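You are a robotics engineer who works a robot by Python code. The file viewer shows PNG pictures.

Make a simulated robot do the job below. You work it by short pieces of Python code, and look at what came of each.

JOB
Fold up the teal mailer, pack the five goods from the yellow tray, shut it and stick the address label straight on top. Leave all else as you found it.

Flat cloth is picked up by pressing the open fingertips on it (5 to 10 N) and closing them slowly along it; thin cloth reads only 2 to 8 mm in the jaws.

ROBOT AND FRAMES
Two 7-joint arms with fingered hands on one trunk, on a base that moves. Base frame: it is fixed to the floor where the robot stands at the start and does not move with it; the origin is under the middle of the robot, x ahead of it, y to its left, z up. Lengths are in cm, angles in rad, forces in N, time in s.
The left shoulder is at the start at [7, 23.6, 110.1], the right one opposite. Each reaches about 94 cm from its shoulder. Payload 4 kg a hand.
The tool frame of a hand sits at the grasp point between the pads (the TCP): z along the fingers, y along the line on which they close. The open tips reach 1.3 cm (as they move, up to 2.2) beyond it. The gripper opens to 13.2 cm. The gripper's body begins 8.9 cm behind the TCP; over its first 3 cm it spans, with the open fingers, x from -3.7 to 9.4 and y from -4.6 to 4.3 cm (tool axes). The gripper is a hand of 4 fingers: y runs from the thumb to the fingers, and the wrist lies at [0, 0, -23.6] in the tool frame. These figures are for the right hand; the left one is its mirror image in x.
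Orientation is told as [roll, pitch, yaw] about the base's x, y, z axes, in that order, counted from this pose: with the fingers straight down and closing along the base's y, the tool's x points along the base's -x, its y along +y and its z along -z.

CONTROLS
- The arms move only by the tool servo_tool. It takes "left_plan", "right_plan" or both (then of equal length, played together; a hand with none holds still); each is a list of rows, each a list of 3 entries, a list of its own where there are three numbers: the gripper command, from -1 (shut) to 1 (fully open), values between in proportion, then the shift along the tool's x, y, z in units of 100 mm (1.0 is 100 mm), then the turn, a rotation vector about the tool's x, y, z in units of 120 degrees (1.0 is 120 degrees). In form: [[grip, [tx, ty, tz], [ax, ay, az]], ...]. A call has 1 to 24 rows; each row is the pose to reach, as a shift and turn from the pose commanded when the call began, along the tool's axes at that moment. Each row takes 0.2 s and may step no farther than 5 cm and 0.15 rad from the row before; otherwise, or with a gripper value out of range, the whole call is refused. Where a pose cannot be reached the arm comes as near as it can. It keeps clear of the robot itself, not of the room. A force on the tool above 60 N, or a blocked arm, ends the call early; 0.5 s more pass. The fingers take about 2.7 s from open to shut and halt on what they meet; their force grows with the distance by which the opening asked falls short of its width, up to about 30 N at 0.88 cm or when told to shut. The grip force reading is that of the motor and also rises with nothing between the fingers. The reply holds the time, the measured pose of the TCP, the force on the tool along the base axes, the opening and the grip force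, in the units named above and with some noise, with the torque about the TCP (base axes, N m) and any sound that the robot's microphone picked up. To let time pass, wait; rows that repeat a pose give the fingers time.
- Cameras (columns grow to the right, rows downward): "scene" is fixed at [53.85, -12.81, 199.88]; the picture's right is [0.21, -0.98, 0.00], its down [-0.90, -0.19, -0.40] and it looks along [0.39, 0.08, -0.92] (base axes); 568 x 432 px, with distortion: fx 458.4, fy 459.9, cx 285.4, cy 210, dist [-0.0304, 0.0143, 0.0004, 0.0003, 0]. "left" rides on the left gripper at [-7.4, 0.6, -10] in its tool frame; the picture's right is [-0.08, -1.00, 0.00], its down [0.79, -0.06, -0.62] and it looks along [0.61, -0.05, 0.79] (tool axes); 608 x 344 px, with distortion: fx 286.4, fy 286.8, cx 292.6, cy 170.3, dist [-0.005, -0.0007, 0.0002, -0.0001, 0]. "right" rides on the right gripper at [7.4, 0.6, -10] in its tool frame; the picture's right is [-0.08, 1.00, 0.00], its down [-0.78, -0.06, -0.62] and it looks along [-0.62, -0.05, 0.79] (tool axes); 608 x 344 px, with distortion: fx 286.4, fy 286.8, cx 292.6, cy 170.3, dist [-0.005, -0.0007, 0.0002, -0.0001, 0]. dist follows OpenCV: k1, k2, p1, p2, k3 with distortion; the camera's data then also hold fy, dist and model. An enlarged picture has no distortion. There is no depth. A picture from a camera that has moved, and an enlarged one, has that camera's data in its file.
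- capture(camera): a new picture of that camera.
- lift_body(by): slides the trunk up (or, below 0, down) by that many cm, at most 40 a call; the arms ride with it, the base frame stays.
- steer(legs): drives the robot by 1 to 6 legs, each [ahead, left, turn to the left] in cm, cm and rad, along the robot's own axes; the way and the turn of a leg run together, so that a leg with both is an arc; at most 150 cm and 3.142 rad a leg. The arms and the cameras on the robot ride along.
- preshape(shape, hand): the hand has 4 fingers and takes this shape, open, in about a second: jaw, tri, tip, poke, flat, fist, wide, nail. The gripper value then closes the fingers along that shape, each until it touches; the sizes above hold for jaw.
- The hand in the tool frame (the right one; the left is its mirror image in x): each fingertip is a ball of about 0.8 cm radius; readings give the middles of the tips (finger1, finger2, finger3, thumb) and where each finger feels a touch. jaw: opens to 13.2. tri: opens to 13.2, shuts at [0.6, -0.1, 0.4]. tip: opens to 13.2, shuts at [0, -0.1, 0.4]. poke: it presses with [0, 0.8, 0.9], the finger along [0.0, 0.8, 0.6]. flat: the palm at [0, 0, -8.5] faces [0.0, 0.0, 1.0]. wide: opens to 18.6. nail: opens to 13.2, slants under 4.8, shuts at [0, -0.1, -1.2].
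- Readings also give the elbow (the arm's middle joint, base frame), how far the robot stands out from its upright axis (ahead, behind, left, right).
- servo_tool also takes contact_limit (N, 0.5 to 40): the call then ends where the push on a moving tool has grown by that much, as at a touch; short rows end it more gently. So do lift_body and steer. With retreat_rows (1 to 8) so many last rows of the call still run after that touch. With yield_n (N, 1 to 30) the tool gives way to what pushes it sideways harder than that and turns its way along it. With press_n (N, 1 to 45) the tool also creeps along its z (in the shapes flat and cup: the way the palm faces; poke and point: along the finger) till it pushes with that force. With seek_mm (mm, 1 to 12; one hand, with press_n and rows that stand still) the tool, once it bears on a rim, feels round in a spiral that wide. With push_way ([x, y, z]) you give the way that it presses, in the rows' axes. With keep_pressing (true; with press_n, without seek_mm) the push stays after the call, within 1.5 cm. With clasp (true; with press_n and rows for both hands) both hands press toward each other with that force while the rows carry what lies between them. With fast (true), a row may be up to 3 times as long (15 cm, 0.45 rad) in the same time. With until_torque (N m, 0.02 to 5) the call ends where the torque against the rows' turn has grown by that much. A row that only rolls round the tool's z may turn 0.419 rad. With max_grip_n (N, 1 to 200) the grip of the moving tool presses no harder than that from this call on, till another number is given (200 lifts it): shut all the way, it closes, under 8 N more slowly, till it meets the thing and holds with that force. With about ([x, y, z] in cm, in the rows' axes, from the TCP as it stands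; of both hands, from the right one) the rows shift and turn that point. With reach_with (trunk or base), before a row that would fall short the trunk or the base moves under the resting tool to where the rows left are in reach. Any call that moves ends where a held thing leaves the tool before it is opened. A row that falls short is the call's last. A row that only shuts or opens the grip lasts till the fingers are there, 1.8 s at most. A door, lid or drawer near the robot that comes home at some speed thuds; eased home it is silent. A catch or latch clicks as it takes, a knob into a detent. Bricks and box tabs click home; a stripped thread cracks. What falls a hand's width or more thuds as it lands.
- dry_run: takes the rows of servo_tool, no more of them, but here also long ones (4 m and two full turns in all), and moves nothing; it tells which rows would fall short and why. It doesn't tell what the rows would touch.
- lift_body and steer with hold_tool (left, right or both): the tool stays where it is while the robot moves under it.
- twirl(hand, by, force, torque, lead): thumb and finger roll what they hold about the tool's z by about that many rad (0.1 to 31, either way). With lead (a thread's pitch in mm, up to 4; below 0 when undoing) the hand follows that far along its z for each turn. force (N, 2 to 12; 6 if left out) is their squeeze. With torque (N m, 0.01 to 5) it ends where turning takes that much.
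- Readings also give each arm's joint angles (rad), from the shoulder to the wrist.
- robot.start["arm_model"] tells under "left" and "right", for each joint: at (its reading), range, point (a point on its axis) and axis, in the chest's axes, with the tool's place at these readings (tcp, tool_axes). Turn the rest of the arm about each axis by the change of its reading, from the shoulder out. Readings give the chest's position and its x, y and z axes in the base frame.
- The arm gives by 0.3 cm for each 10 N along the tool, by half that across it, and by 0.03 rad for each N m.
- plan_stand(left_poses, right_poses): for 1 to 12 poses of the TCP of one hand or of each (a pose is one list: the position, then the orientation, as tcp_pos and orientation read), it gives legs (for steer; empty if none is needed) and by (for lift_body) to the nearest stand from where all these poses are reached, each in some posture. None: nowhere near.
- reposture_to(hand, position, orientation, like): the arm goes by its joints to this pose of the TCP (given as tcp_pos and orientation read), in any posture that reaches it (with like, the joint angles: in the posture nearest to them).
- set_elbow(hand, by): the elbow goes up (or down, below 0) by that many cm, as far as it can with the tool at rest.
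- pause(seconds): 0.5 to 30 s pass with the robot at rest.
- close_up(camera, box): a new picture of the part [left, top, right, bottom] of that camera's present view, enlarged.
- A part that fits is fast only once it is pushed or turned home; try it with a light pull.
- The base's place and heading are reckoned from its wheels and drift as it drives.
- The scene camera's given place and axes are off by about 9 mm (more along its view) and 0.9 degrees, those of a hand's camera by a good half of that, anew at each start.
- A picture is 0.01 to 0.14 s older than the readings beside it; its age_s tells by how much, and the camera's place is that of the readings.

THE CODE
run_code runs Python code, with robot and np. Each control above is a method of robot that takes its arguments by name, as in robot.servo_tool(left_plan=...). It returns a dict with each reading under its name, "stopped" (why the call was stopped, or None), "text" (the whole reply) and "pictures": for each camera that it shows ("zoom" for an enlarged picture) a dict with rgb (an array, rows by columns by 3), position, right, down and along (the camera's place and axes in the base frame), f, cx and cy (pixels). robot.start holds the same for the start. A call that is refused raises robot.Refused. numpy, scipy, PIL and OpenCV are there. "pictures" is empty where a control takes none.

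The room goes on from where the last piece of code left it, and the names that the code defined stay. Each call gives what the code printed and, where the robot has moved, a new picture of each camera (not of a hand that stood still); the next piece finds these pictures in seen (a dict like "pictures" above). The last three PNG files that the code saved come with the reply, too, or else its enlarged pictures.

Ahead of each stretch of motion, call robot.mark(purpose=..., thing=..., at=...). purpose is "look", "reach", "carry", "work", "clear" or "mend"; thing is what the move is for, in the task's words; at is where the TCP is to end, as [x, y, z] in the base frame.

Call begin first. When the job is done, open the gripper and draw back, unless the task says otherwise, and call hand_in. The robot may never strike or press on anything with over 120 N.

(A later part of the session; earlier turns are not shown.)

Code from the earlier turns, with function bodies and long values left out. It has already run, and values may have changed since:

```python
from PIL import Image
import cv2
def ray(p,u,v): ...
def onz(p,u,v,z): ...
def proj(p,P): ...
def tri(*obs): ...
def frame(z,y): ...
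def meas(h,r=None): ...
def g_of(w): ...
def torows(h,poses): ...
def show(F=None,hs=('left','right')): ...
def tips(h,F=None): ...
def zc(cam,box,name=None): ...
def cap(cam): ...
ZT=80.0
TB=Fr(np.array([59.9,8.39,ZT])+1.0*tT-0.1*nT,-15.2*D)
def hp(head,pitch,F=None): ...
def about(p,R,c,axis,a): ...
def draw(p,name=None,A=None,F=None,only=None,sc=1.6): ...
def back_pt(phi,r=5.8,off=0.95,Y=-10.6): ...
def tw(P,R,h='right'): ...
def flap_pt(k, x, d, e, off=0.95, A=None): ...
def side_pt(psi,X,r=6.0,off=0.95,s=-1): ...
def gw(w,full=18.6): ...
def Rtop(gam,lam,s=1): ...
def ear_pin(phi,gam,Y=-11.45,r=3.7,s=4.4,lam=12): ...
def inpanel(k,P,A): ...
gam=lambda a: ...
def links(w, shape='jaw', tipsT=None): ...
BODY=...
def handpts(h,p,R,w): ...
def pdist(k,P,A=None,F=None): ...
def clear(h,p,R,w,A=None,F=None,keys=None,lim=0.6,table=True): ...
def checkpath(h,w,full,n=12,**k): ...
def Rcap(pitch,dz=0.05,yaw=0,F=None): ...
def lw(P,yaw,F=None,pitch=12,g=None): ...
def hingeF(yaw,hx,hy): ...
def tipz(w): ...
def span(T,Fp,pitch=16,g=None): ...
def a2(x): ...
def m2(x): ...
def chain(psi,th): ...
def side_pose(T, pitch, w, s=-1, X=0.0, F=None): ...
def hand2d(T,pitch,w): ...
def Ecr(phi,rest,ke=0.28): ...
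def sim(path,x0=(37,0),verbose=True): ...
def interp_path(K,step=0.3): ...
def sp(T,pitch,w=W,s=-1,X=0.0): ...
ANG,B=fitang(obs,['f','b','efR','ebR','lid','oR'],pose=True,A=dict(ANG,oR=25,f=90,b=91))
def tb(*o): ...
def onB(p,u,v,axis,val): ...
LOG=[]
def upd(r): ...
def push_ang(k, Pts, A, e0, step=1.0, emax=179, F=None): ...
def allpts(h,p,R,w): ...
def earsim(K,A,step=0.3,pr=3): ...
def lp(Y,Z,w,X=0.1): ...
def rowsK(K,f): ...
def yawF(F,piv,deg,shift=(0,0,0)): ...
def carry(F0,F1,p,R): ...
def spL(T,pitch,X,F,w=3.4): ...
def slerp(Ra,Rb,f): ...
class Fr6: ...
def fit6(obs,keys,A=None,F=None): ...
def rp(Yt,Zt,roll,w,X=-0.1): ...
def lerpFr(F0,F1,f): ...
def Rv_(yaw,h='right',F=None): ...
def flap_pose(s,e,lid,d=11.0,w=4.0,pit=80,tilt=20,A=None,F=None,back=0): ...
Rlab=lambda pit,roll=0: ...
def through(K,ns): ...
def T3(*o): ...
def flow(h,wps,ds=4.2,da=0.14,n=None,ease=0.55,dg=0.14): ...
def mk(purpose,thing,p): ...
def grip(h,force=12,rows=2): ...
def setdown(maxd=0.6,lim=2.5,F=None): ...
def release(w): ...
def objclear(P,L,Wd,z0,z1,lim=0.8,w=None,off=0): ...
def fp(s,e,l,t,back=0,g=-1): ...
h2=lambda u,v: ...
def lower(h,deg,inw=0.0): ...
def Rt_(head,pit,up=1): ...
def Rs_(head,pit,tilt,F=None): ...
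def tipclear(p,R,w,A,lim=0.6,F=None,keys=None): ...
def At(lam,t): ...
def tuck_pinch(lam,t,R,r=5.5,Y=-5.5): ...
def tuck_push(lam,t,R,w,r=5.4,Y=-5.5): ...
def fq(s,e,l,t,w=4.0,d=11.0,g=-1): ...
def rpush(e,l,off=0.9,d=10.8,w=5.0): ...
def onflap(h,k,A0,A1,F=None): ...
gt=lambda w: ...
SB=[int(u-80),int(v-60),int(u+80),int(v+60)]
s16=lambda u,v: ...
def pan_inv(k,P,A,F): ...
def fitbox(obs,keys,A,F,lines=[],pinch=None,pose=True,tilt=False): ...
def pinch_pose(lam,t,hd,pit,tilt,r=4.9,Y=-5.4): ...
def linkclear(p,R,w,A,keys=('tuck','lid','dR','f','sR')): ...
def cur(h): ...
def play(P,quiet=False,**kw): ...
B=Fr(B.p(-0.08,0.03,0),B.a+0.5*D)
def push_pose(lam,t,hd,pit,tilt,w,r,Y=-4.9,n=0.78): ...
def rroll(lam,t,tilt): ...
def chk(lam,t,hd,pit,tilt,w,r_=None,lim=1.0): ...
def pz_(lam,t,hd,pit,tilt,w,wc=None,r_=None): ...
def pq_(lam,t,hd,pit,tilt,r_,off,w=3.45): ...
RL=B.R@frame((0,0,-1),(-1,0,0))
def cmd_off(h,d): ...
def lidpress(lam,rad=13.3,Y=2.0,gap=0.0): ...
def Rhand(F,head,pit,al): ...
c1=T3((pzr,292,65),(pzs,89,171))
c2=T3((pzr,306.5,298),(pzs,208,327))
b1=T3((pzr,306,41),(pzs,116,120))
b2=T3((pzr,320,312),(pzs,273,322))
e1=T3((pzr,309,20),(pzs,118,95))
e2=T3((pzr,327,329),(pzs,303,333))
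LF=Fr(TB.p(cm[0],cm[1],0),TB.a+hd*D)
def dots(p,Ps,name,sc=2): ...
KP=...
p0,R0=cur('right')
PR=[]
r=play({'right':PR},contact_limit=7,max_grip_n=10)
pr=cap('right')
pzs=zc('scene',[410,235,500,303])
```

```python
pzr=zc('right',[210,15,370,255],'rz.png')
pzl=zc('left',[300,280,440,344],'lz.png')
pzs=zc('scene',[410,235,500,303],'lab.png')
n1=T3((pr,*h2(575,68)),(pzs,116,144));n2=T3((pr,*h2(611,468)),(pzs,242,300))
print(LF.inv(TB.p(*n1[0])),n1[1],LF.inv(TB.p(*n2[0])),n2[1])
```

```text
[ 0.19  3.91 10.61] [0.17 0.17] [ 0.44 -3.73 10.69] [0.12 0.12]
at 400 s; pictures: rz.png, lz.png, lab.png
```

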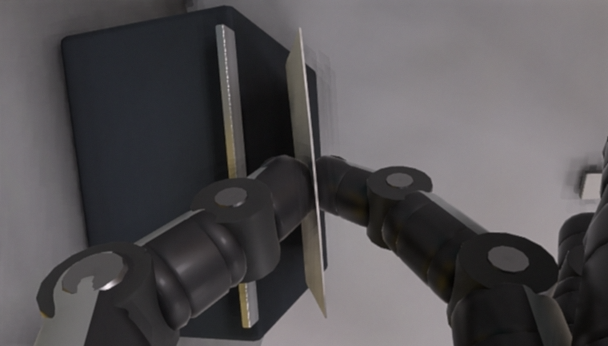

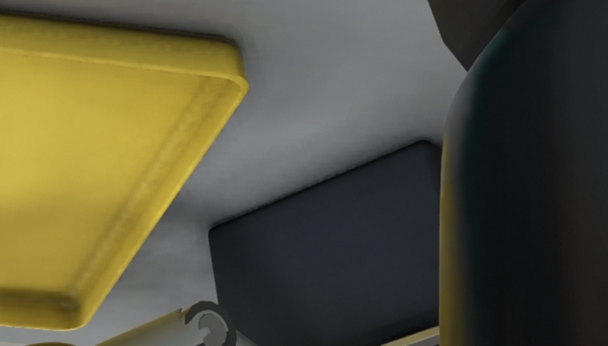

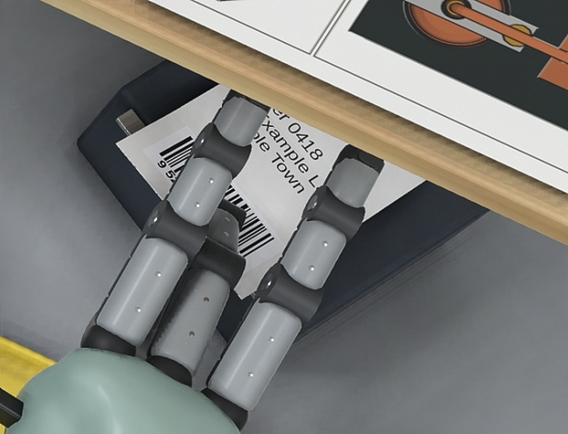

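```python
def onY(p,u,v,F,yy):
    o,d=ray(p,u,v);a=F.inv(o);b=F.inv(o+d);s=(yy-a[1])/(b[1]-a[1]);return a+s*(b-a)
for uv,yy in [((301,27),4.0),((287,58),4.0),((327,318),-3.6),((305,278),-3.6)]: print(onY(pzr,*uv,LF,yy))
print(LF.inv(pzr['position']))
z1=zc('right',[265,25,315,95],'rz.png');z2=zc('right',[275,175,325,245],'rz2.png')
```

```text
[-0.09  4.   10.7 ]
[2.49 4.   9.44]
[ 0.23 -3.6  10.82]
[ 4.14 -3.6   9.01]
[-10.39   0.63  13.64]
at 400 s; pictures: rz.png, rz2.png
```

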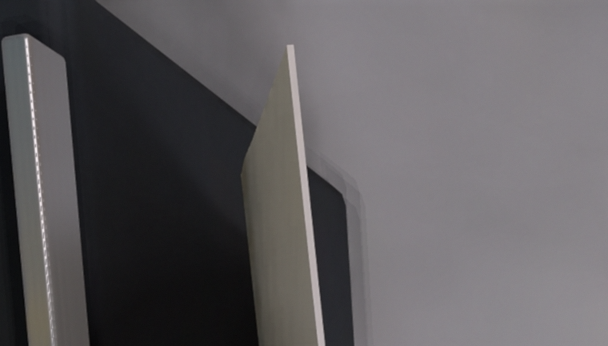

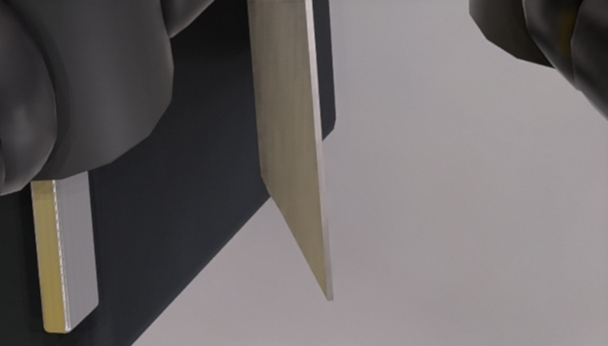

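```python
p0,R0=cur('right');Rup=Rhand(LF,0,9,30);PR=[]
for i,(dx,h_) in enumerate([(0.1,0.35),(0.25,0.8),(0.45,1.3),(0.6,1.8),(0.65,2.3),(0.6,2.8),(0.45,3.3),(0.2,3.75)]):
    PR.append((p0+LF.R@np.array([dx,0,h_]),slerp(R0,Rup,max(0,(i-2)/5)),-1))
mk('carry','address label',PR[-1][0])
r=play({'right':PR},contact_limit=6);show(LF,('right',));print(tips('right',LF),r['right_torque'])
pr=cap('right');dots(pr,KP,'r.png')
pzs=zc('scene',[410,235,500,303]);dots(pzs,KP,'lab.png',1.5)
```

```text
t=402.1 stopped=None
  right p [ 1.15 -0.36 13.92] z [ 0.85  0.5  -0.14] y [0.16 0.01 0.99] F [-0.7  -0.57  0.3 ] w 0.04 gf 10.2 tip q [ 1.04  0.83 -1.72  1.17  0.55 -0.35  1.56]
     right_touch [None, [0.01, 0.16, 0.46], None, [0.02, 0.12, 0.29]]
[[ 1.37  1.7  22.7 ]
 [ 1.63 -0.15 14.48]
 [ 3.61 -2.3  22.13]
 [ 1.14 -0.28 13.3 ]] [0.0, 0.01, 0.01]
at 402 s; pictures: scene, right, r.png, lab.png
```

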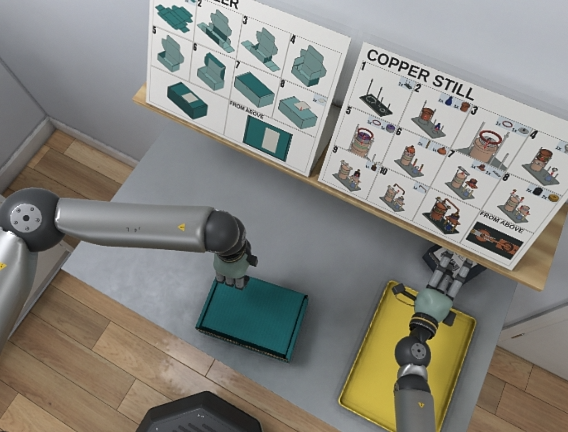

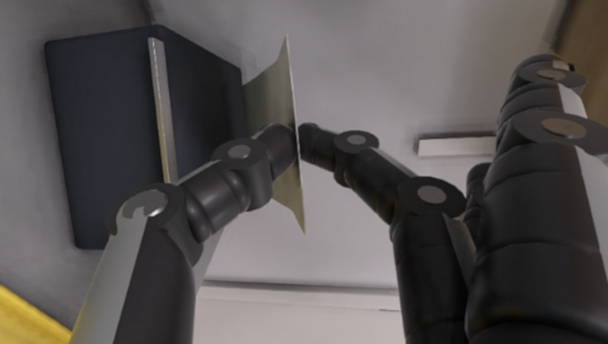

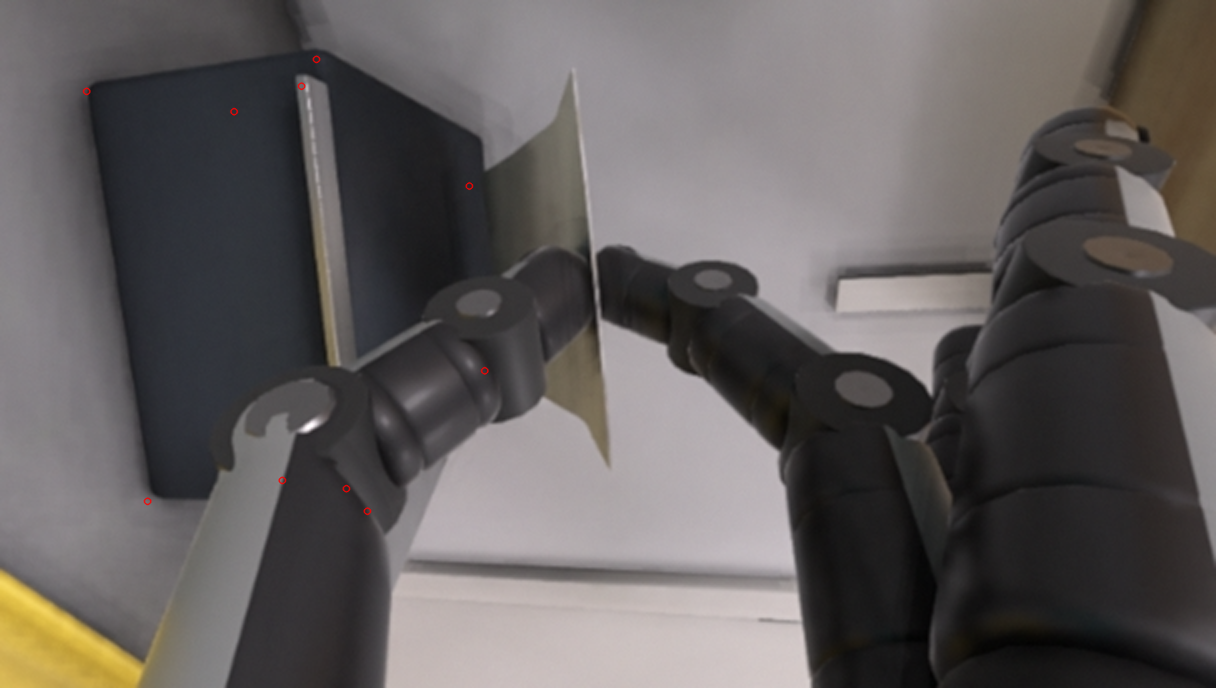

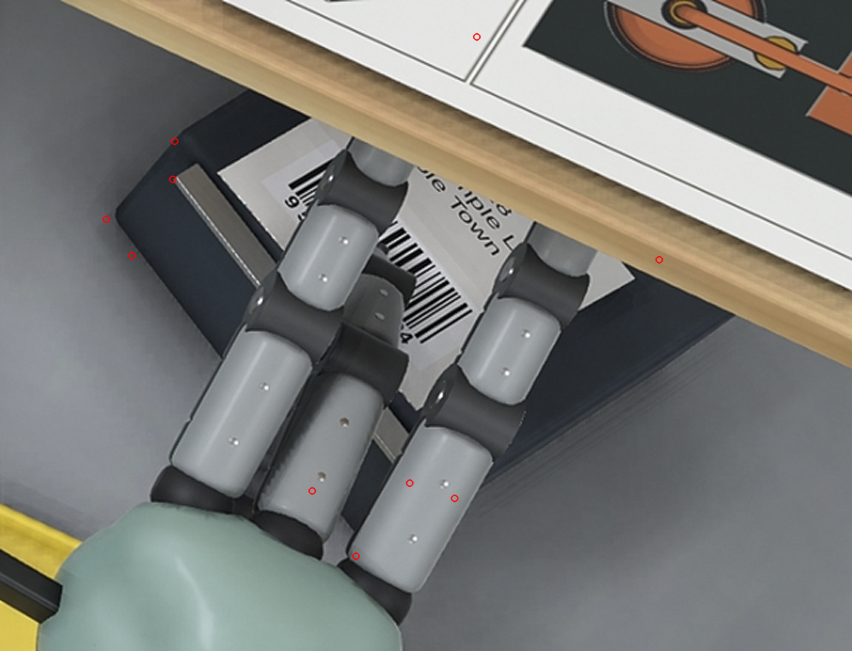

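```python
pzr=zc('right',[200,15,360,255],'rz.png')
for uv in [(573,68),(556,117),(522,150),(487,172)]: print(onY(pr,*h2(*uv),LF,3.95))
for uv in [(611,468),(582,417),(548,397)]: print(onY(pr,*h2(*uv),LF,-3.7))
s15=lambda u,v:((u+.5)/1.5-.5,(v+.5)/1.5-.5)
print('scene far right',onY(pzs,*s15(635,278),LF,-3.7), 'near left',onY(pzs,*s15(217,173),LF,3.95))
print(LF.inv(TB.p(*T3((pr,*h2(573,68)),(pzs,*s15(217,173)))[0])),LF.inv(TB.p(*T3((pr,*h2(611,468)),(pzs,*s15(413,408)))[0])))
```

```text
[ 0.36  3.95 14.15]
[ 3.62  3.95 13.02]
[ 7.01  3.95 11.1 ]
[10.25  3.95  8.74]
[ 0.62 -3.7  14.41]
[ 4.43 -3.7  13.03]
[ 6.78 -3.7  11.45]
scene far right [13.71 -3.7   2.31] near left [ 1.35  3.95 12.02]
[ 0.37  3.83 14.16] [ 0.58 -3.74 14.4 ]
at 402 s; pictures: rz.png
```

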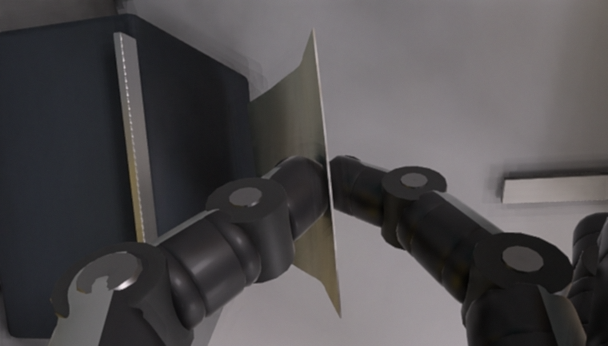

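```python
pm,Rm=meas('right');LAB=[LF.p(0.37,3.83,14.16),LF.p(0.58,-3.74,14.4),LF.p(10.4,4.1,8.7),LF.p(10.6,-3.5,8.9)]
LABt=np.array([Rm.T@(P_-pm) for P_ in LAB]);print(LABt)
Rhov=Rhand(B,-1.6,9,30)
far=(LABt[2]+LABt[3])/2;phov=B.p(6.5,-1.8,9.3)-Rhov@far;print(B.inv(phov),B.inv(phov+LABt@Rhov.T))
p0,R0=cur('right')
WR=[(p0+LF.R@np.array([-7,0.3,1.2]),R0,-1),(TB.p(24,-27,17),slerp(R0,Rhov,0.35),-1),(phov+B.R@np.array([0.5,-7,2.0]),slerp(R0,Rhov,0.85),-1),(phov,Rhov,-1)]
PR=flow('right',WR,ds=3.4,da=0.1);print(len(PR))
def handhand(pR,RR,wR,pL,RL_,wL,tipshape=True):
    L=links(wR);Lo=links(9.5 if wR<1 else 16);H=[L[0],L[2],(Lo[1][0]+[0,0,0],Lo[1][1]),Lo[3],(np.array([b[0] for b in BODY],float),np.array([b[1] for b in BODY]))]
    if wR<1: Lo=links(15.5);H[2]=Lo[1];H[3]=Lo[3]
    PA=np.vstack([pR+h[0]@RR.T for h in H]);rA=np.concatenate([h[1] for h in H])
    HL=handpts('left',pL,RL_,wL);PB=np.vstack([v[0] for v in HL.values()]);rB=np.concatenate([v[1] for v in HL.values()])
    return float((np.linalg.norm(PA[:,None]-PB[None],axis=2)-rA[:,None]-rB[None]).min())
for p,R,g in PR: print(TB.inv(p),'label low z %.1f'%TB.inv(p+LABt@R.T)[:,2].min(),'hands %.1f'%handhand(p,R,0.2,*meas('left'),1.0),tipclear(p,R,0.2,ANG,lim=1.5))
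d=robot.dry_run(right_plan=torows('right',PR));print(d['text'].split('\n')[0])
```

```text
[[ 4.03  0.14  1.4 ]
 [-2.6   0.36 -2.25]
 [-1.1  -3.69 10.86]
 [-7.76 -3.5   7.2 ]]
[-2.86 -2.22 14.42] [[-3.52  2.   14.69]
 [-3.53 -5.58 14.88]
 [ 6.51  2.    9.22]
 [ 6.49 -5.6   9.38]]
16
[ 42.71 -40.1   14.27] label low z 9.1 hands 31.0 []
[ 40.52 -38.7   14.73] label low z 9.5 hands 28.9 []
[ 37.73 -36.85  15.23] label low z 10.0 hands 26.4 []
[ 34.91 -35.    15.71] label low z 10.5 hands 24.3 []
[ 32.07 -33.14  16.19] label low z 11.0 hands 22.6 []
[ 29.27 -31.23  16.6 ] label low z 11.4 hands 21.0 []
[ 26.58 -29.22  16.89] label low z 11.7 hands 19.3 []
[ 24.06 -27.05  17.  ] label low z 11.8 hands 17.9 []
[ 21.51 -24.77  16.98] label low z 11.8 hands 17.1 []
[ 18.83 -22.41  16.91] label low z 11.7 hands 15.8 []
[ 16.3  -19.91  16.81] label low z 11.6 hands 13.8 []
[ 14.19 -17.25  16.66] label low z 11.4 hands 12.1 []
[ 12.75 -14.37  16.46] label low z 11.3 hands 10.0 []
[ 11.91 -11.29  15.93] label low z 10.7 hands 7.5 []
[11.3  -8.81 15.09] label low z 9.9 hands 5.7 []
[10.93 -7.   14.42] label low z 9.2 hands 4.7 []
every row is in reach
at 402 s; pictures: scene
```

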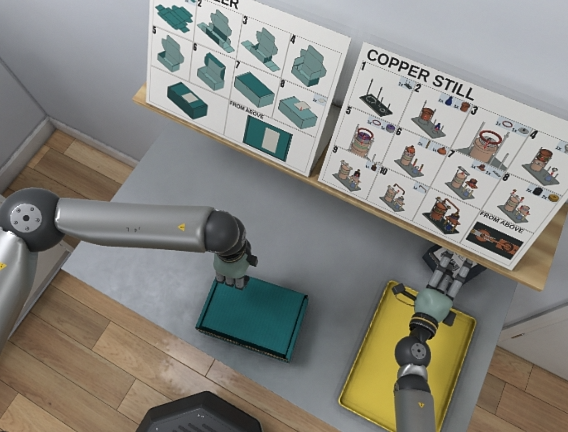

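```python
phov=phov+np.array([0,0,0.3])
WR=[(p0+LF.R@np.array([-7,0.3,1.4]),R0,-1),(TB.p(24,-27,17),slerp(R0,Rhov,0.35),-1),(phov+B.R@np.array([0.5,-7,1.8]),slerp(R0,Rhov,0.85),-1),(phov,Rhov,-1)]
PR=flow('right',WR,ds=3.4,da=0.1)
mk('carry','address label',phov)
r=play({'right':PR});show(B,('right',));print(tips('right'))
pr=cap('right');pm,Rm=meas('right');KP2=list(pm+LABt@Rm.T);dots(pr,KP2,'r.png')
ps=zc('scene',SB);dots(ps,KP2,'s.png',1.8)
pl=cap('left');dots(pl,KP2,'l.png')
```

```text
t=405.8 stopped=None
  right p [-2.77 -2.11 14.83] z [ 0.87  0.47 -0.13] y [ 0.16 -0.01  0.99] F [ 0.13 -0.29 -0.2 ] w 0.04 gf 9.9 tip q [ 0.82  0.88 -1.98  2.14  0.92 -0.32  0.75]
     right_touch [None, [0.02, 0.15, 0.44], None, [0.02, 0.07, 0.28]]
[[-2.46 -0.14 23.63]
 [-2.28 -1.91 15.39]
 [-0.35 -4.21 23.01]
 [-2.77 -2.02 14.21]]
at 406 s; pictures: scene, right, r.png, s.png, l.png
```

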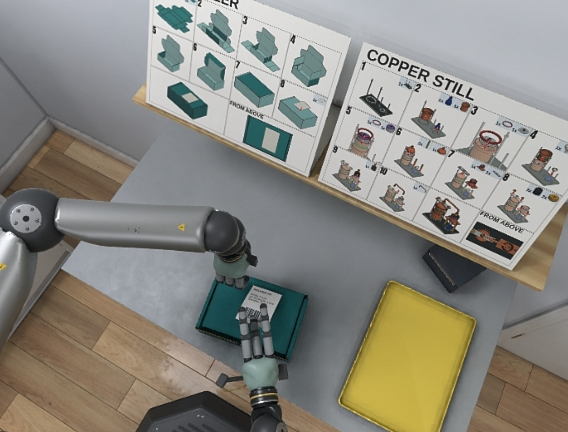

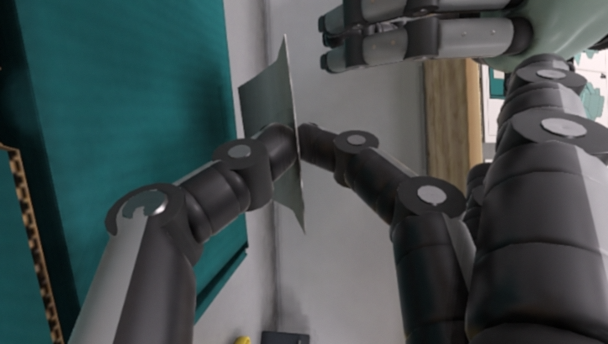

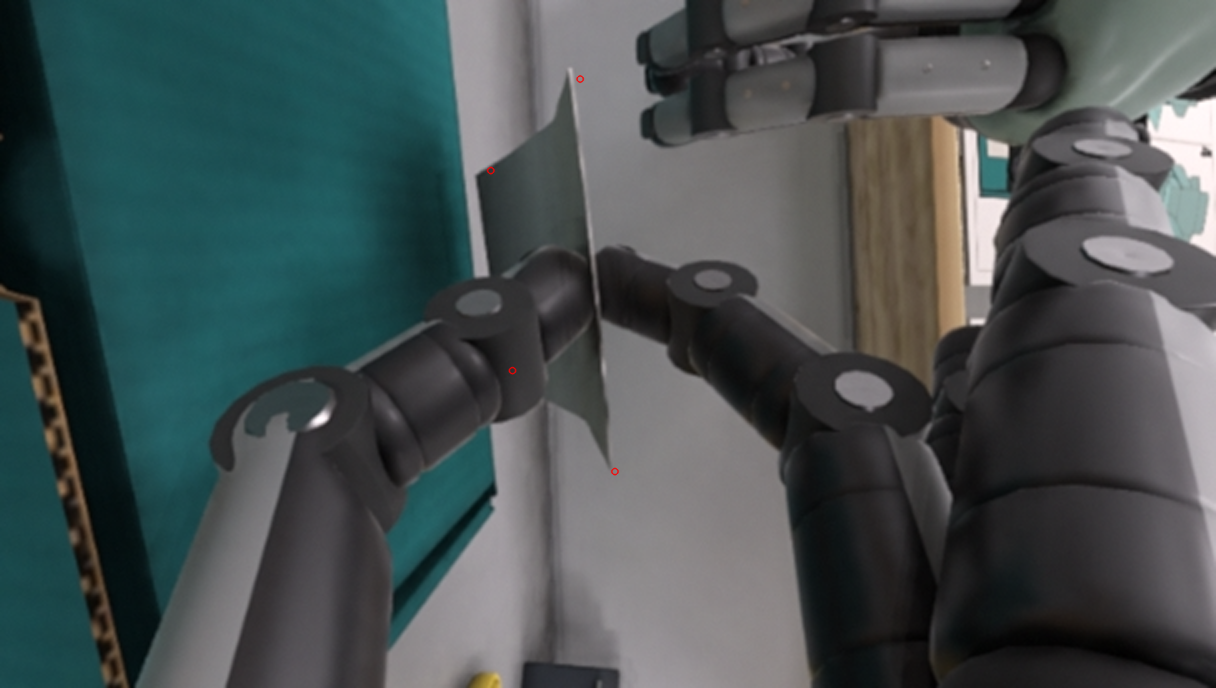

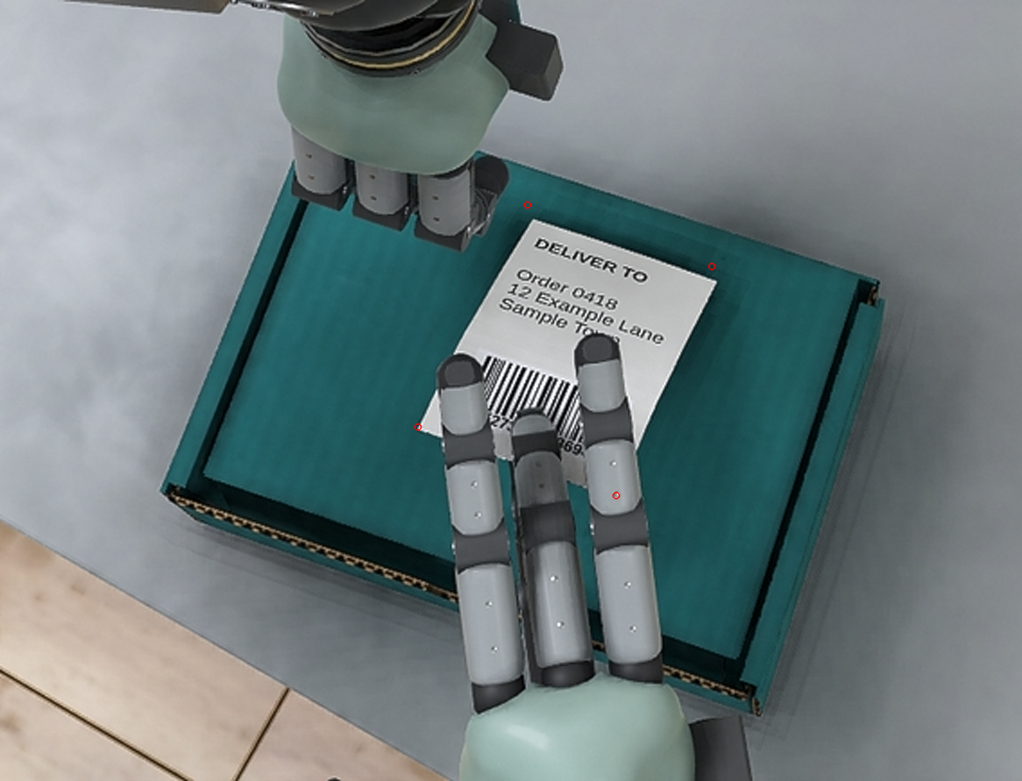

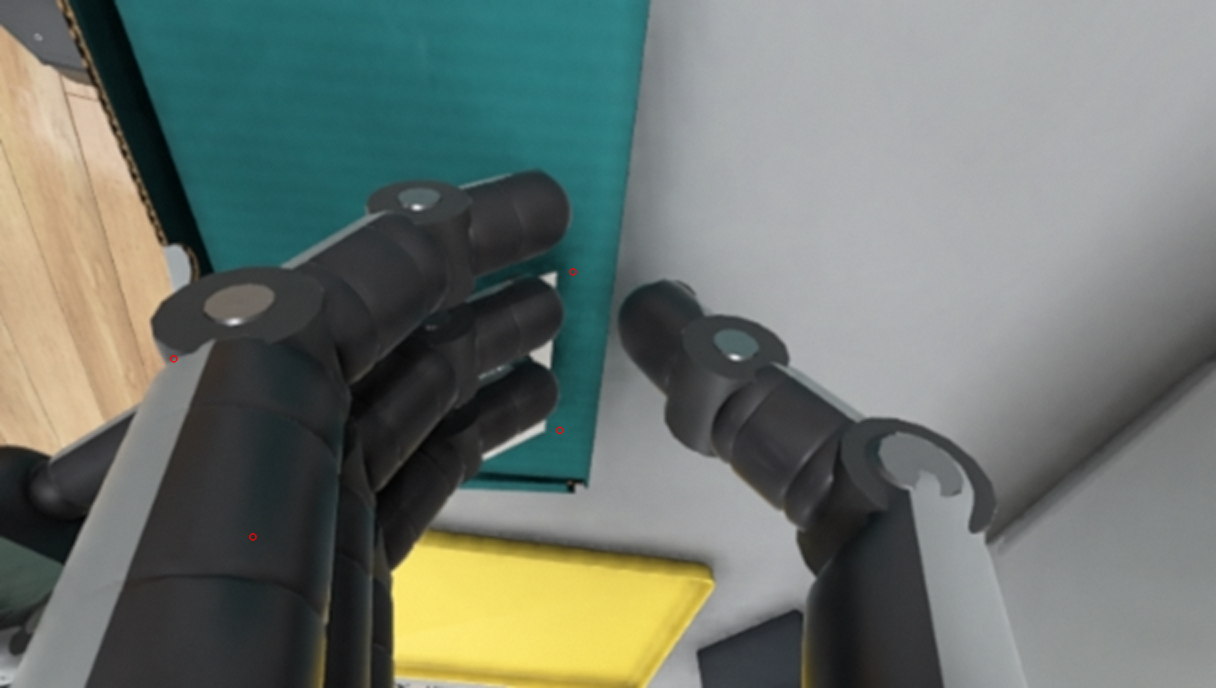

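```python
s18=lambda u,v:((u+.5)/1.8-.5,(v+.5)/1.8-.5)
def TBp(*o): X,e=tri(*o);return B.inv(X),np.round(e,2)
fl=TBp((ps,*s18(533,219)),(pr,*h2(477,175)),(pl,*h2(557,272)));fr_=TBp((ps,*s18(717,281)),(pl,*h2(545,432)));nl=TBp((ps,*s18(419,428)),(pr,*h2(571,68)))
print(fl,fr_,nl,sep='\n')
LC=[B.inv(onz(ps,*s18(*uv),ZT+z)) for uv,z in [((203,475),7.8),((737,657),7.8),((862,277),8.05),((478,152),8.05)]];print(np.array(LC))
print('lid front edge yaw',np.degrees(np.arctan2(-(LC[0][0]-LC[1][0]),LC[0][1]-LC[1][1])),'right edge',np.degrees(np.arctan2(LC[2][1]-LC[1][1],LC[2][0]-LC[1][0])),'back',np.degrees(np.arctan2(-(LC[3][0]-LC[2][0]),LC[3][1]-LC[2][1])))
a=B.inv(onz(ps,*s18(533,219),ZT+fl[0][2]));b=B.inv(onz(ps,*s18(717,281),ZT+fl[0][2]+0.1));print(a,b,'far edge yaw',np.degrees(np.arctan2(-(a[0]-b[0]),a[1]-b[1])))
print('left edge yaw',np.degrees(np.arctan2(fl[0][1]-nl[0][1],fl[0][0]-nl[0][0])))
```

```text
(array([6.14, 1.83, 9.28]), array([0.11, 0.09, 0.06]))
(array([ 6.04, -5.85,  9.61]), array([0.07, 0.07]))
(array([-3.46,  2.18, 14.97]), array([0.11, 0.11]))
[[ -6.78  10.52   7.8 ]
 [ -6.62 -10.93   7.8 ]
 [  8.36 -11.02   8.05]
 [  8.32   4.96   8.05]]
lid front edge yaw 0.44330707103745715 right edge -0.35359791995710527 back 0.14737434411472894
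[6.21 1.75 9.28] [ 6.15 -5.84  9.38] far edge yaw -0.46656877645734807
left edge yaw -2.077698135562946
at 406 s; pictures: none, as the robot has not moved
```

```python
YL=-1.95
WR=[(B.p(-2.45,-2.08,13.55),Rhand(B,-0.7,9,30),-1),(B.p(-2.98,-2.1,12.55),Rhand(B,-0.7,14,30),-1),(B.p(-3.42,-2.12,11.75),Rhand(B,-0.7,20,30),-1)]
PR=flow('right',WR,n=8)
RP=B.R@frame((0.07,0,-1),(-1,0,0));g6=gw(6.0)
def lpose(X,z,Y=YL): return B.p(X,Y,z)-RP@np.array([0,3.8,1.45])
WL=[(B.p(8.8,1.0,14.3),slerp(RL,RP,0.6),g6),(lpose(5.55,9.3),RP,g6)]
PL=flow('left',WL,n=8);PL=[(p,R,g6) for p,R,g in PL]
for (p,R,g),(pl_,Rl_,_) in zip(PR,PL): print(B.inv(p),B.inv(pl_),'hands %.1f'%handhand(p,R,0.2,pl_,Rl_,6.0),tipclear(p,R,0.2,ANG,lim=1.0))
d=robot.dry_run(right_plan=torows('right',PR),left_plan=torows('left',PL));print(d['text'].split('\n')[0])
```

```text
[-2.56 -2.09 14.16] [ 7.37  4.3  16.62] hands 3.6 []
[-2.45 -2.08 13.49] [ 7.87  3.41 16.09] hands 3.6 []
[-2.62 -2.09 13.02] [ 8.4   2.3  15.34] hands 3.6 ['thumb[8]-lid 0.9', 'thumb[8]-tuck 1.0']
[-2.9  -2.1  12.67] [ 8.75  1.24 14.5 ] hands 3.2 ['thumb[8]-f 0.8', 'thumb[8]-lid 0.8', 'thumb[8]-tuck 0.8']
[-3.09 -2.1  12.35] [ 8.94  0.22 13.59] hands 2.9 ['thumb[8]-f 0.5', 'thumb[8]-lid 0.6', 'thumb[8]-tuck 0.6']
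[-3.24 -2.11 12.06] [ 9.09 -0.74 12.55] hands 2.7 ['thumb[8]-f 0.3', 'thumb[8]-lid 0.6', 'thumb[8]-tuck 0.6']
[-3.35 -2.12 11.87] [ 9.18 -1.46 11.67] hands 2.7 ['thumb[8]-f 0.2', 'thumb[7]-lid 0.5', 'thumb[7]-tuck 0.5']
[-3.42 -2.12 11.75] [ 9.24 -1.95 11.01] hands 2.8 ['thumb[8]-f 0.1', 'thumb[7]-lid 0.5', 'thumb[7]-tuck 0.5']
every row is in reach
at 406 s; pictures: scene
```

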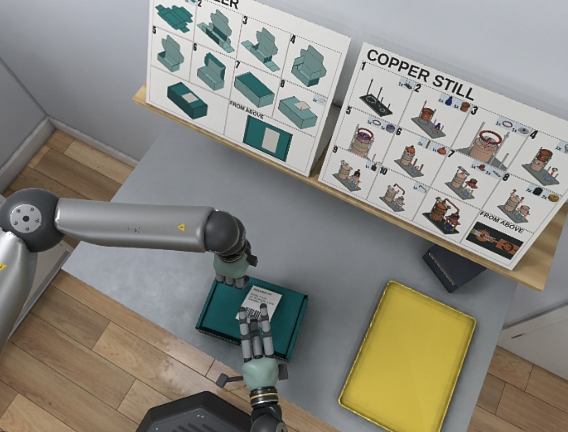

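```python
WR=[(B.p(-2.4,-2.08,13.6),Rhand(B,-0.7,10,30),-1),(B.p(-2.85,-2.1,12.75),Rhand(B,-0.7,17,30),-1),(B.p(-3.22,-2.12,12.0),Rhand(B,-0.7,25,30),-1)]
PR=flow('right',WR,n=8)
print(tipclear(PR[-1][0],PR[-1][1],0.2,ANG,lim=1.0),tipclear(PR[-1][0],PR[-1][1],1.6,ANG,lim=1.0),handhand(*PR[-1][:2],0.2,lpose(5.55,8.0),RP,6.0),handhand(*PR[-1][:2],1.6,lpose(5.55,8.0),RP,6.0))
d=robot.dry_run(right_plan=torows('right',PR),left_plan=torows('left',PL));print(d['text'].split('\n')[0])
mk('carry','address label',PR[-1][0])
r=play({'right':PR,'left':PL});show(B);print(tips('left'))
pr=cap('right');dots(pr,[B.p(6.5,YL+3.8,8.05),B.p(6.5,YL-3.8,8.05)],'r.png')
ps=zc('scene',SB);dots(ps,[B.p(6.5,YL+3.8,8.05),B.p(6.5,YL-3.8,8.05)],'s.png',1.8)
pl=cap('left');dots(pl,[B.p(6.5,YL+3.8,8.05),B.p(6.5,YL-3.8,8.05)],'l.png')
```

```text
['thumb[8]-f 0.8'] ['thumb[8]-f 0.6', 'thumb[4]-lid 0.7', 'thumb[6]-tuck 0.8'] 2.406169519788467 2.53708527890625
every row is in reach
t=408.4 stopped=None
  left p [ 9.19 -2.08 11.06] z [ 0.07 -0.   -1.  ] y [-1.   -0.   -0.07] F [-0.16 -0.42 -0.9 ] w 5.95 gf 0.1 wide q [ 1.69 -0.03 -2.04  1.16 -1.16  0.22 -0.18]
  right p [-3.18 -2.2  12.03] z [ 0.79  0.49 -0.36] y [ 0.42 -0.    0.91] F [-0.27 -0.33  0.3 ] w 0.04 gf 9.8 tip q [ 0.95  0.94 -1.98  2.19  0.6  -0.51  1.06]
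     right_touch [None, [0.0, 0.15, 0.29], None, [0.05, 0.05, 0.27]]
[[ 5.48  0.28 10.22]
 [ 5.41 -2.16 10.33]
 [ 5.42 -4.38 10.34]
 [13.14 -2.08 10.96]]
at 408 s; pictures: scene, right, left, r.png, s.png, l.png
```

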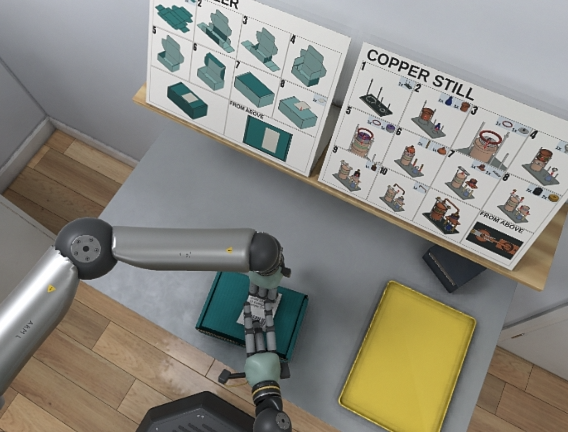

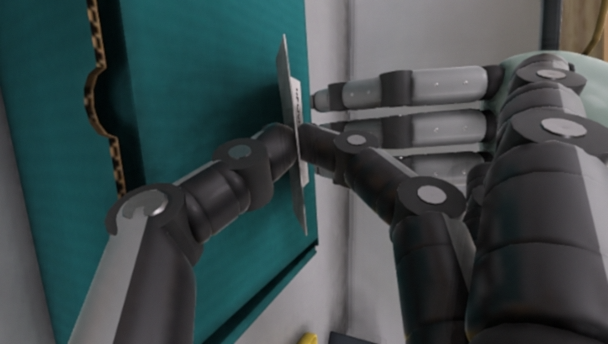

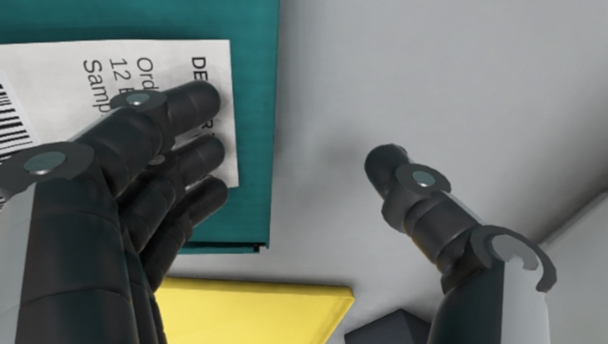

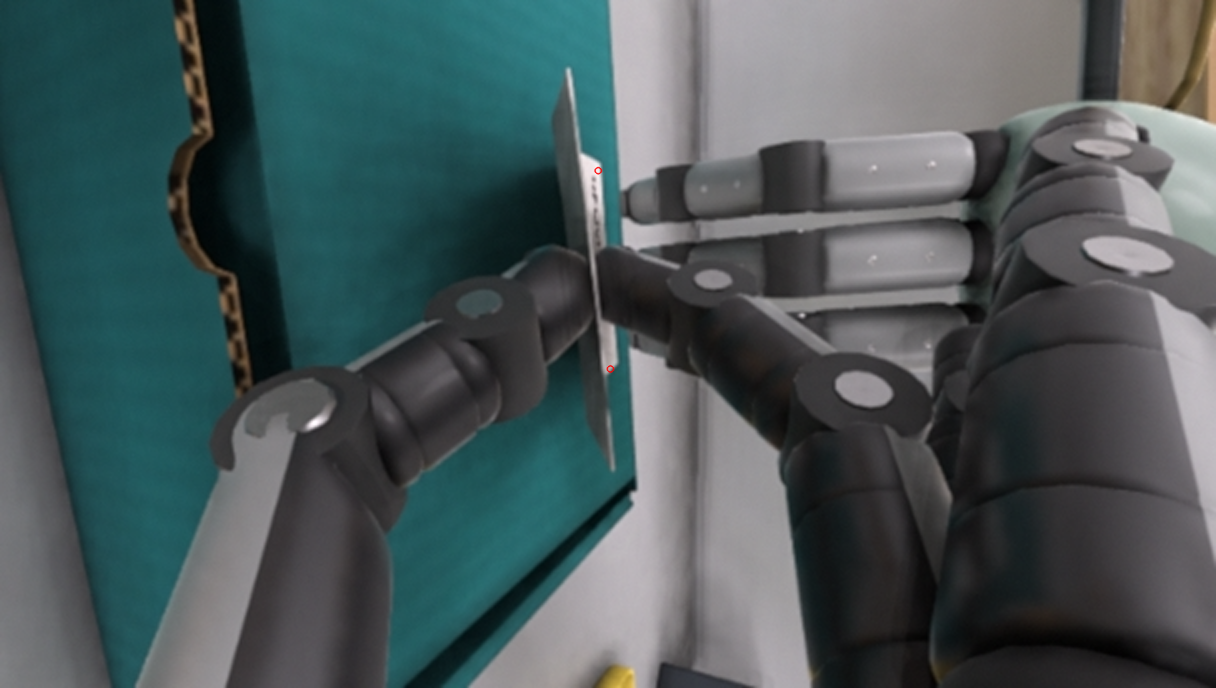

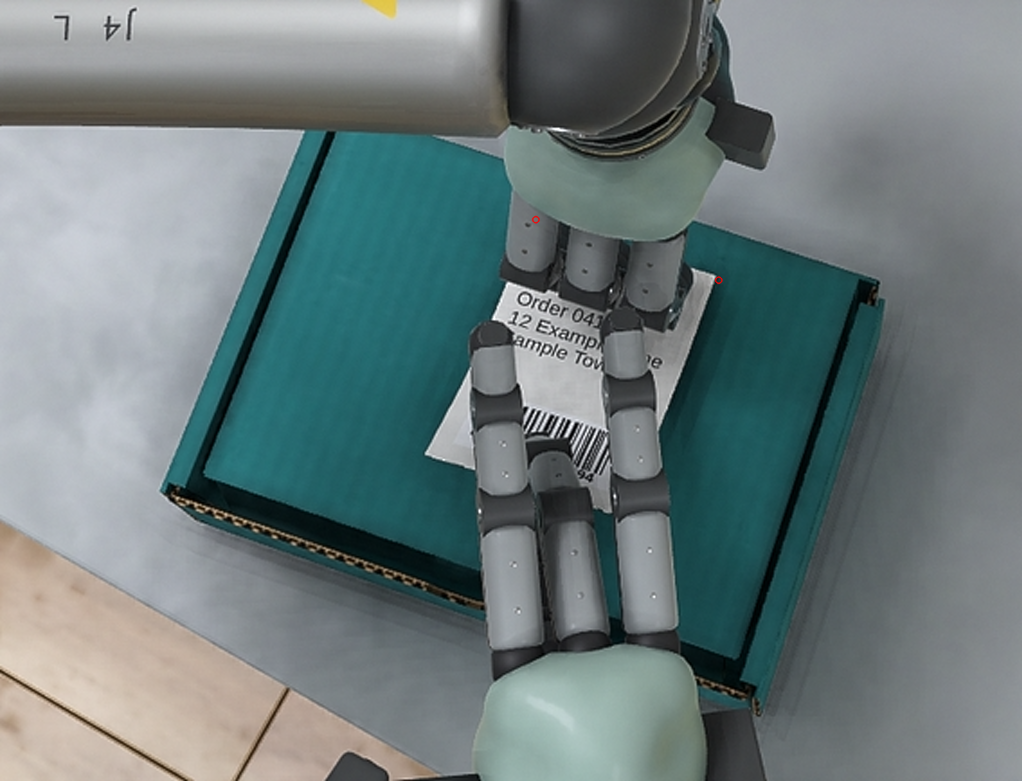

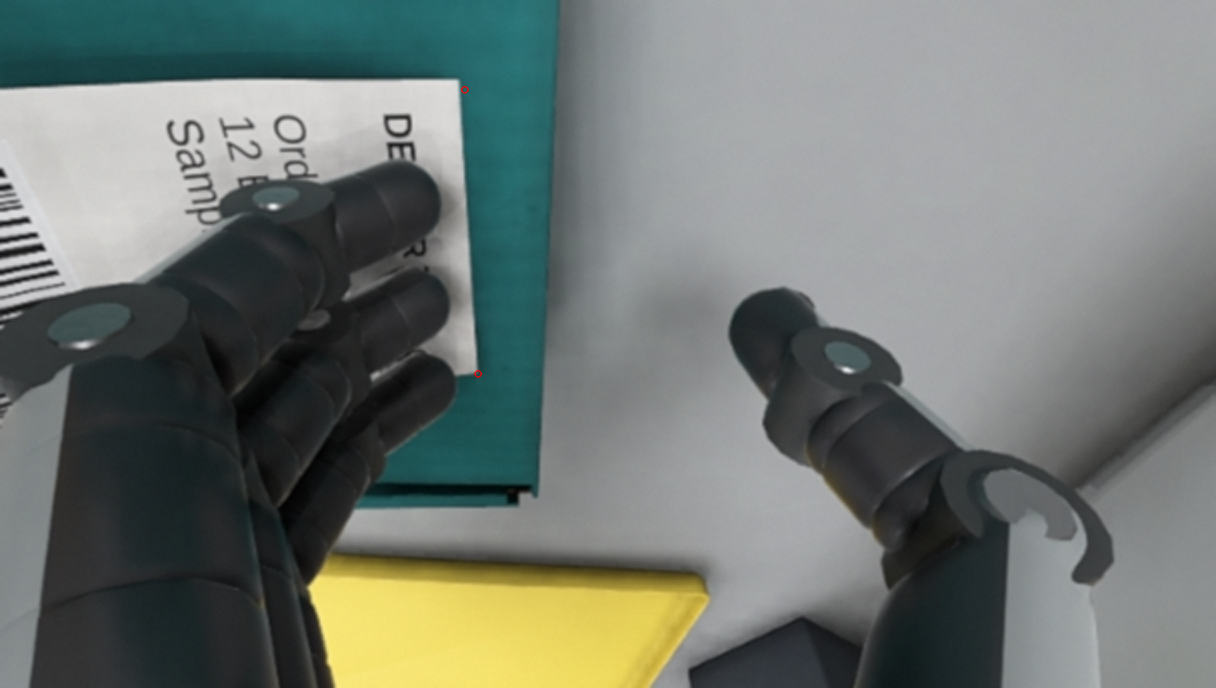

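```python
a=B.inv(onz(pl,*h2(459,80),ZT+8.08));b=B.inv(onz(pl,*h2(477,374),ZT+8.08));e0=B.inv(onz(pl,*h2(557,80),ZT+8.08));e1_=B.inv(onz(pl,*h2(540,460),ZT+8.08))
print(a,b,'label yaw',np.degrees(np.arctan2(-(a[0]-b[0]),a[1]-b[1])),'box back edge',e0,e1_,np.degrees(np.arctan2(-(e0[0]-e1_[0]),e0[1]-e1_[1])))
p0,R0=cur('left');pt=p0+B.R@np.array([0.15,0.15,-1.05])
mk('work','address label',pt+[0,0,-0.3])
r=play({'left':[(p0+(pt-p0)*f,R0,g6) for f in (0.55,1,1,1,1,1)]},press_n=7,quiet=True);show(B);print(tips('left'))
pr=cap('right');dots(pr,[],'r.png')
pl=cap('left');dots(pl,[B.p(6.5,YL+3.8,8.05),B.p(6.5,YL-3.8,8.05)],'l.png')
```

```text
[6.41 2.03 8.08] [ 6.48 -5.74  8.08] label yaw 0.5718452165828508 box back edge [8.33 2.15 8.08] [ 8.37 -9.46  8.08] 0.19643708773163085
t=409.8 stopped=None
  left p [ 9.37 -1.88  9.87] z [ 0.06 -0.   -1.  ] y [-1.   -0.   -0.06] F [-0.65 -0.57  7.5 ] w 6.0 gf 0.1 wide q [ 1.67 -0.04 -2.05  1.12 -1.15  0.23 -0.2 ]
     left_touch [[-2.4, 3.79, 1.35], [-0.01, 3.91, 1.48], [2.22, 3.71, 1.39], None]
  right p [-3.14 -2.16 12.  ] z [ 0.79  0.49 -0.36] y [ 0.42 -0.    0.91] F [ 2.83  0.88 -1.6 ] w 0.04 gf 10.5 tip q [ 0.95  0.93 -1.98  2.19  0.6  -0.51  1.07]
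     right_touch [None, [0.04, 0.12, 0.44], None, [-0.16, -0.05, 0.3]]
[[ 5.66  0.48  9.07]
 [ 5.58 -1.96  9.18]
 [ 5.59 -4.18  9.19]
 [13.32 -1.89  9.73]]
at 410 s; pictures: scene, left, r.png, l.png
```

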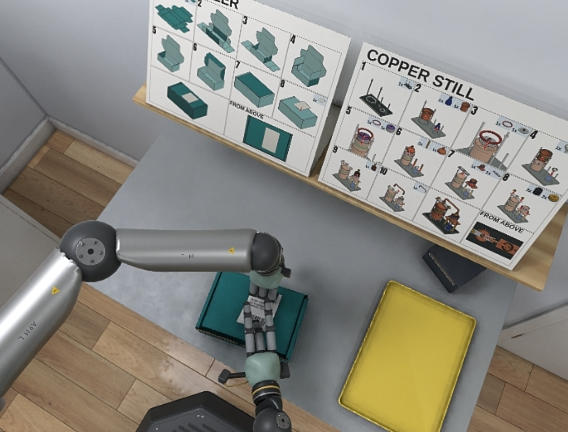

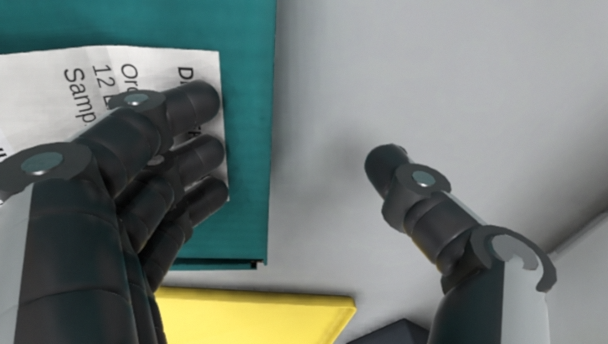

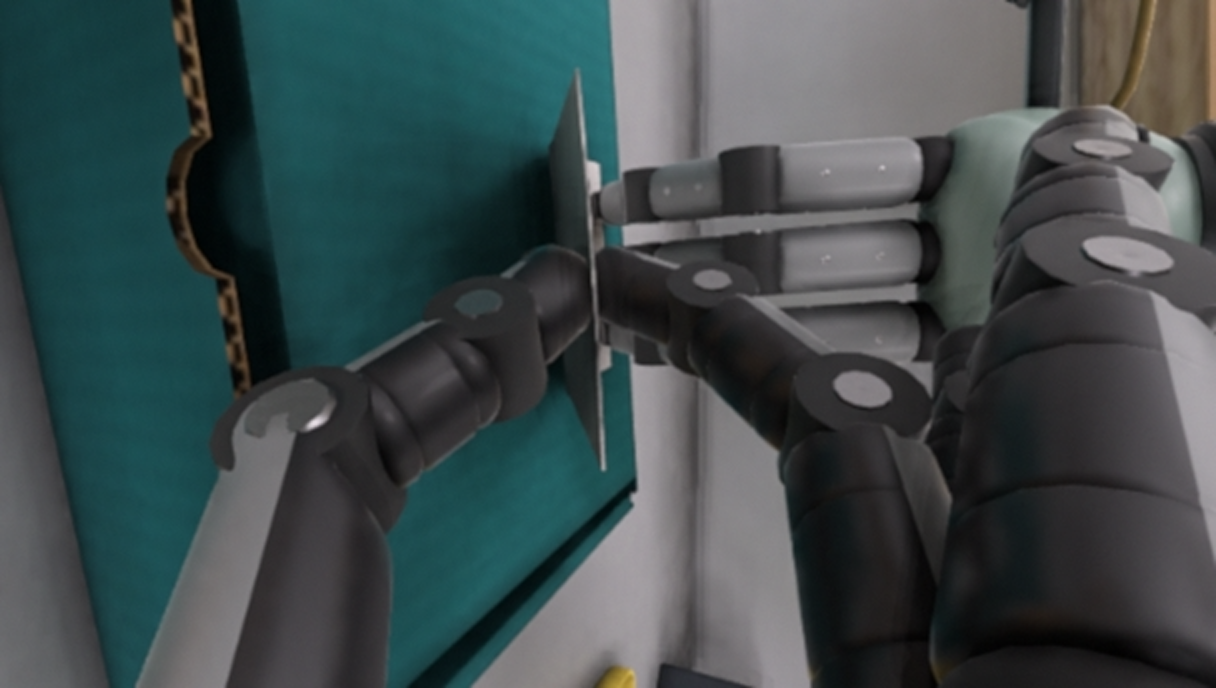

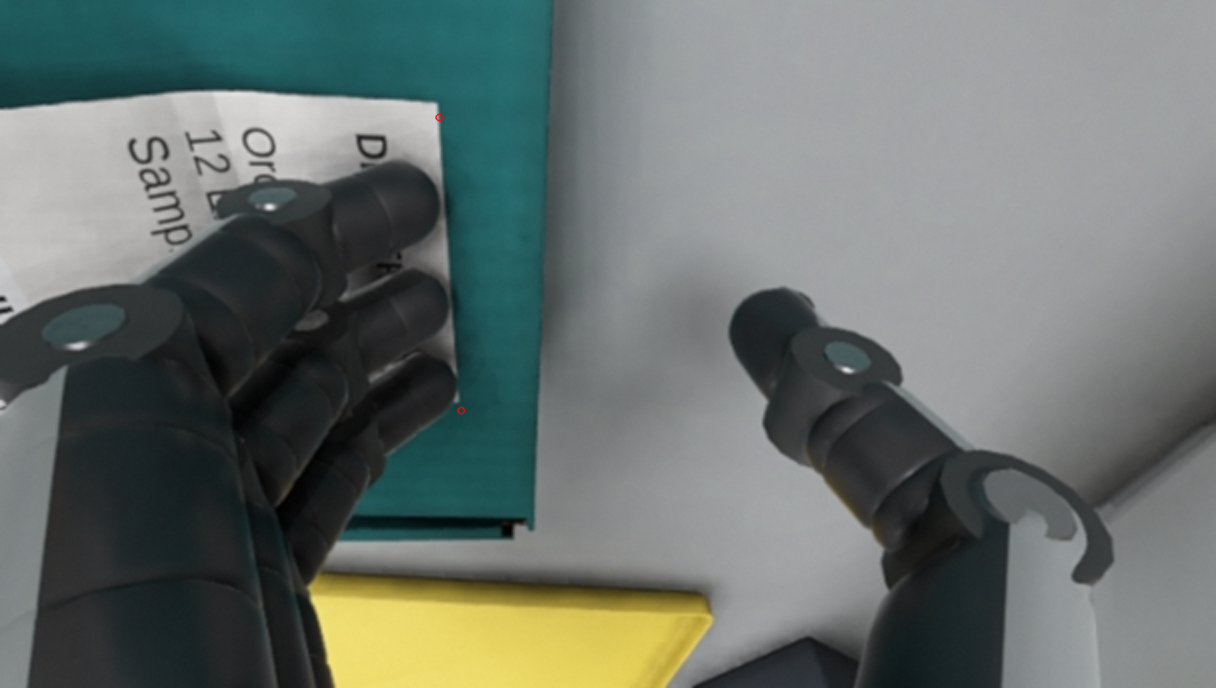

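```python
p0,R0=cur('right');g2=g_of(2.0);Rend=B.R@frame(hp(45,22),(0,0,1))
Pa=[(p0+B.R@np.array([0,0,0.1*min(i,3)]),R0,g2) for i in range(1,5)]
WRb=[(p0+B.R@np.array([-1.5,-0.2,0.5]),R0,g2),(p0+B.R@np.array([-3.8,-1.5,1.0]),R0,g_of(3)),(B.p(-9.5,-9,15),slerp(R0,Rend,0.6),g_of(5)),(B.p(-10,-17,17),Rend,g_of(7))]
for p,R,g in WRb: print(B.inv(p),tipclear(p,R,(g+1)*6.6,ANG,lim=1.2))
d=robot.dry_run(right_plan=torows('right',WRb));print(d['text'].split('\n')[0])
if 'every row is in reach' in d['text']:
    mk('clear','address label',WRb[-1][0])
    r=play({'right':Pa});show(B,('right',))
    if r['right_grip_width']>1.2:
        PR=flow('right',WRb,ds=2.6);r=play({'right':PR});show(B)
pr=cap('right');dots(pr,[],'r.png')
ps=zc('scene',SB);dots(ps,[B.p(x,YL+y,8.0) for x in (6.5,-4.9) for y in (3.8,-3.8)],'s.png',1.8)
```

```text
[-4.72 -2.4  12.54] ['thumb[6]-f 1.0', 'thumb[4]-lid 1.2', 'thumb[4]-tuck 1.2']
[-7.02 -3.7  13.04] []
[-9.5 -9.  15. ] []
[-10. -17.  17.] []
every row is in reach
t=411.2 stopped=None
  right p [-3.42 -2.24 12.3 ] z [ 0.79  0.49 -0.37] y [ 0.42 -0.    0.91] F [0.38 0.24 0.  ] w 2.53 gf 0.0 tip q [ 0.95  0.94 -1.97  2.2   0.6  -0.51  1.06]
     right_touch [None, None, None, [0.01, -1.5, 0.29]]
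t=414.4 stopped=None
  left p [ 9.4  -1.94  9.79] z [ 0.06  0.   -1.  ] y [-1.   -0.   -0.06] F [-0.35  0.47  6.5 ] w 5.96 gf 0.0 wide q [ 1.66 -0.04 -2.06  1.12 -1.15  0.23 -0.2 ]
     left_touch [[-2.33, 3.81, 1.53], [-0.03, 3.88, 1.5], None, None]
  right p [ -9.84 -17.    16.95] z [ 0.66  0.66 -0.37] y [0.26 0.26 0.93] F [0.37 0.34 0.7 ] w 7.13 gf 0.0 tip q [ 1.16  1.54 -1.97  2.25  0.14  0.15  0.96]
     right_touch [None, None, None, [0.01, -3.78, 0.58]]
at 415 s; pictures: scene, right, r.png, s.png
```

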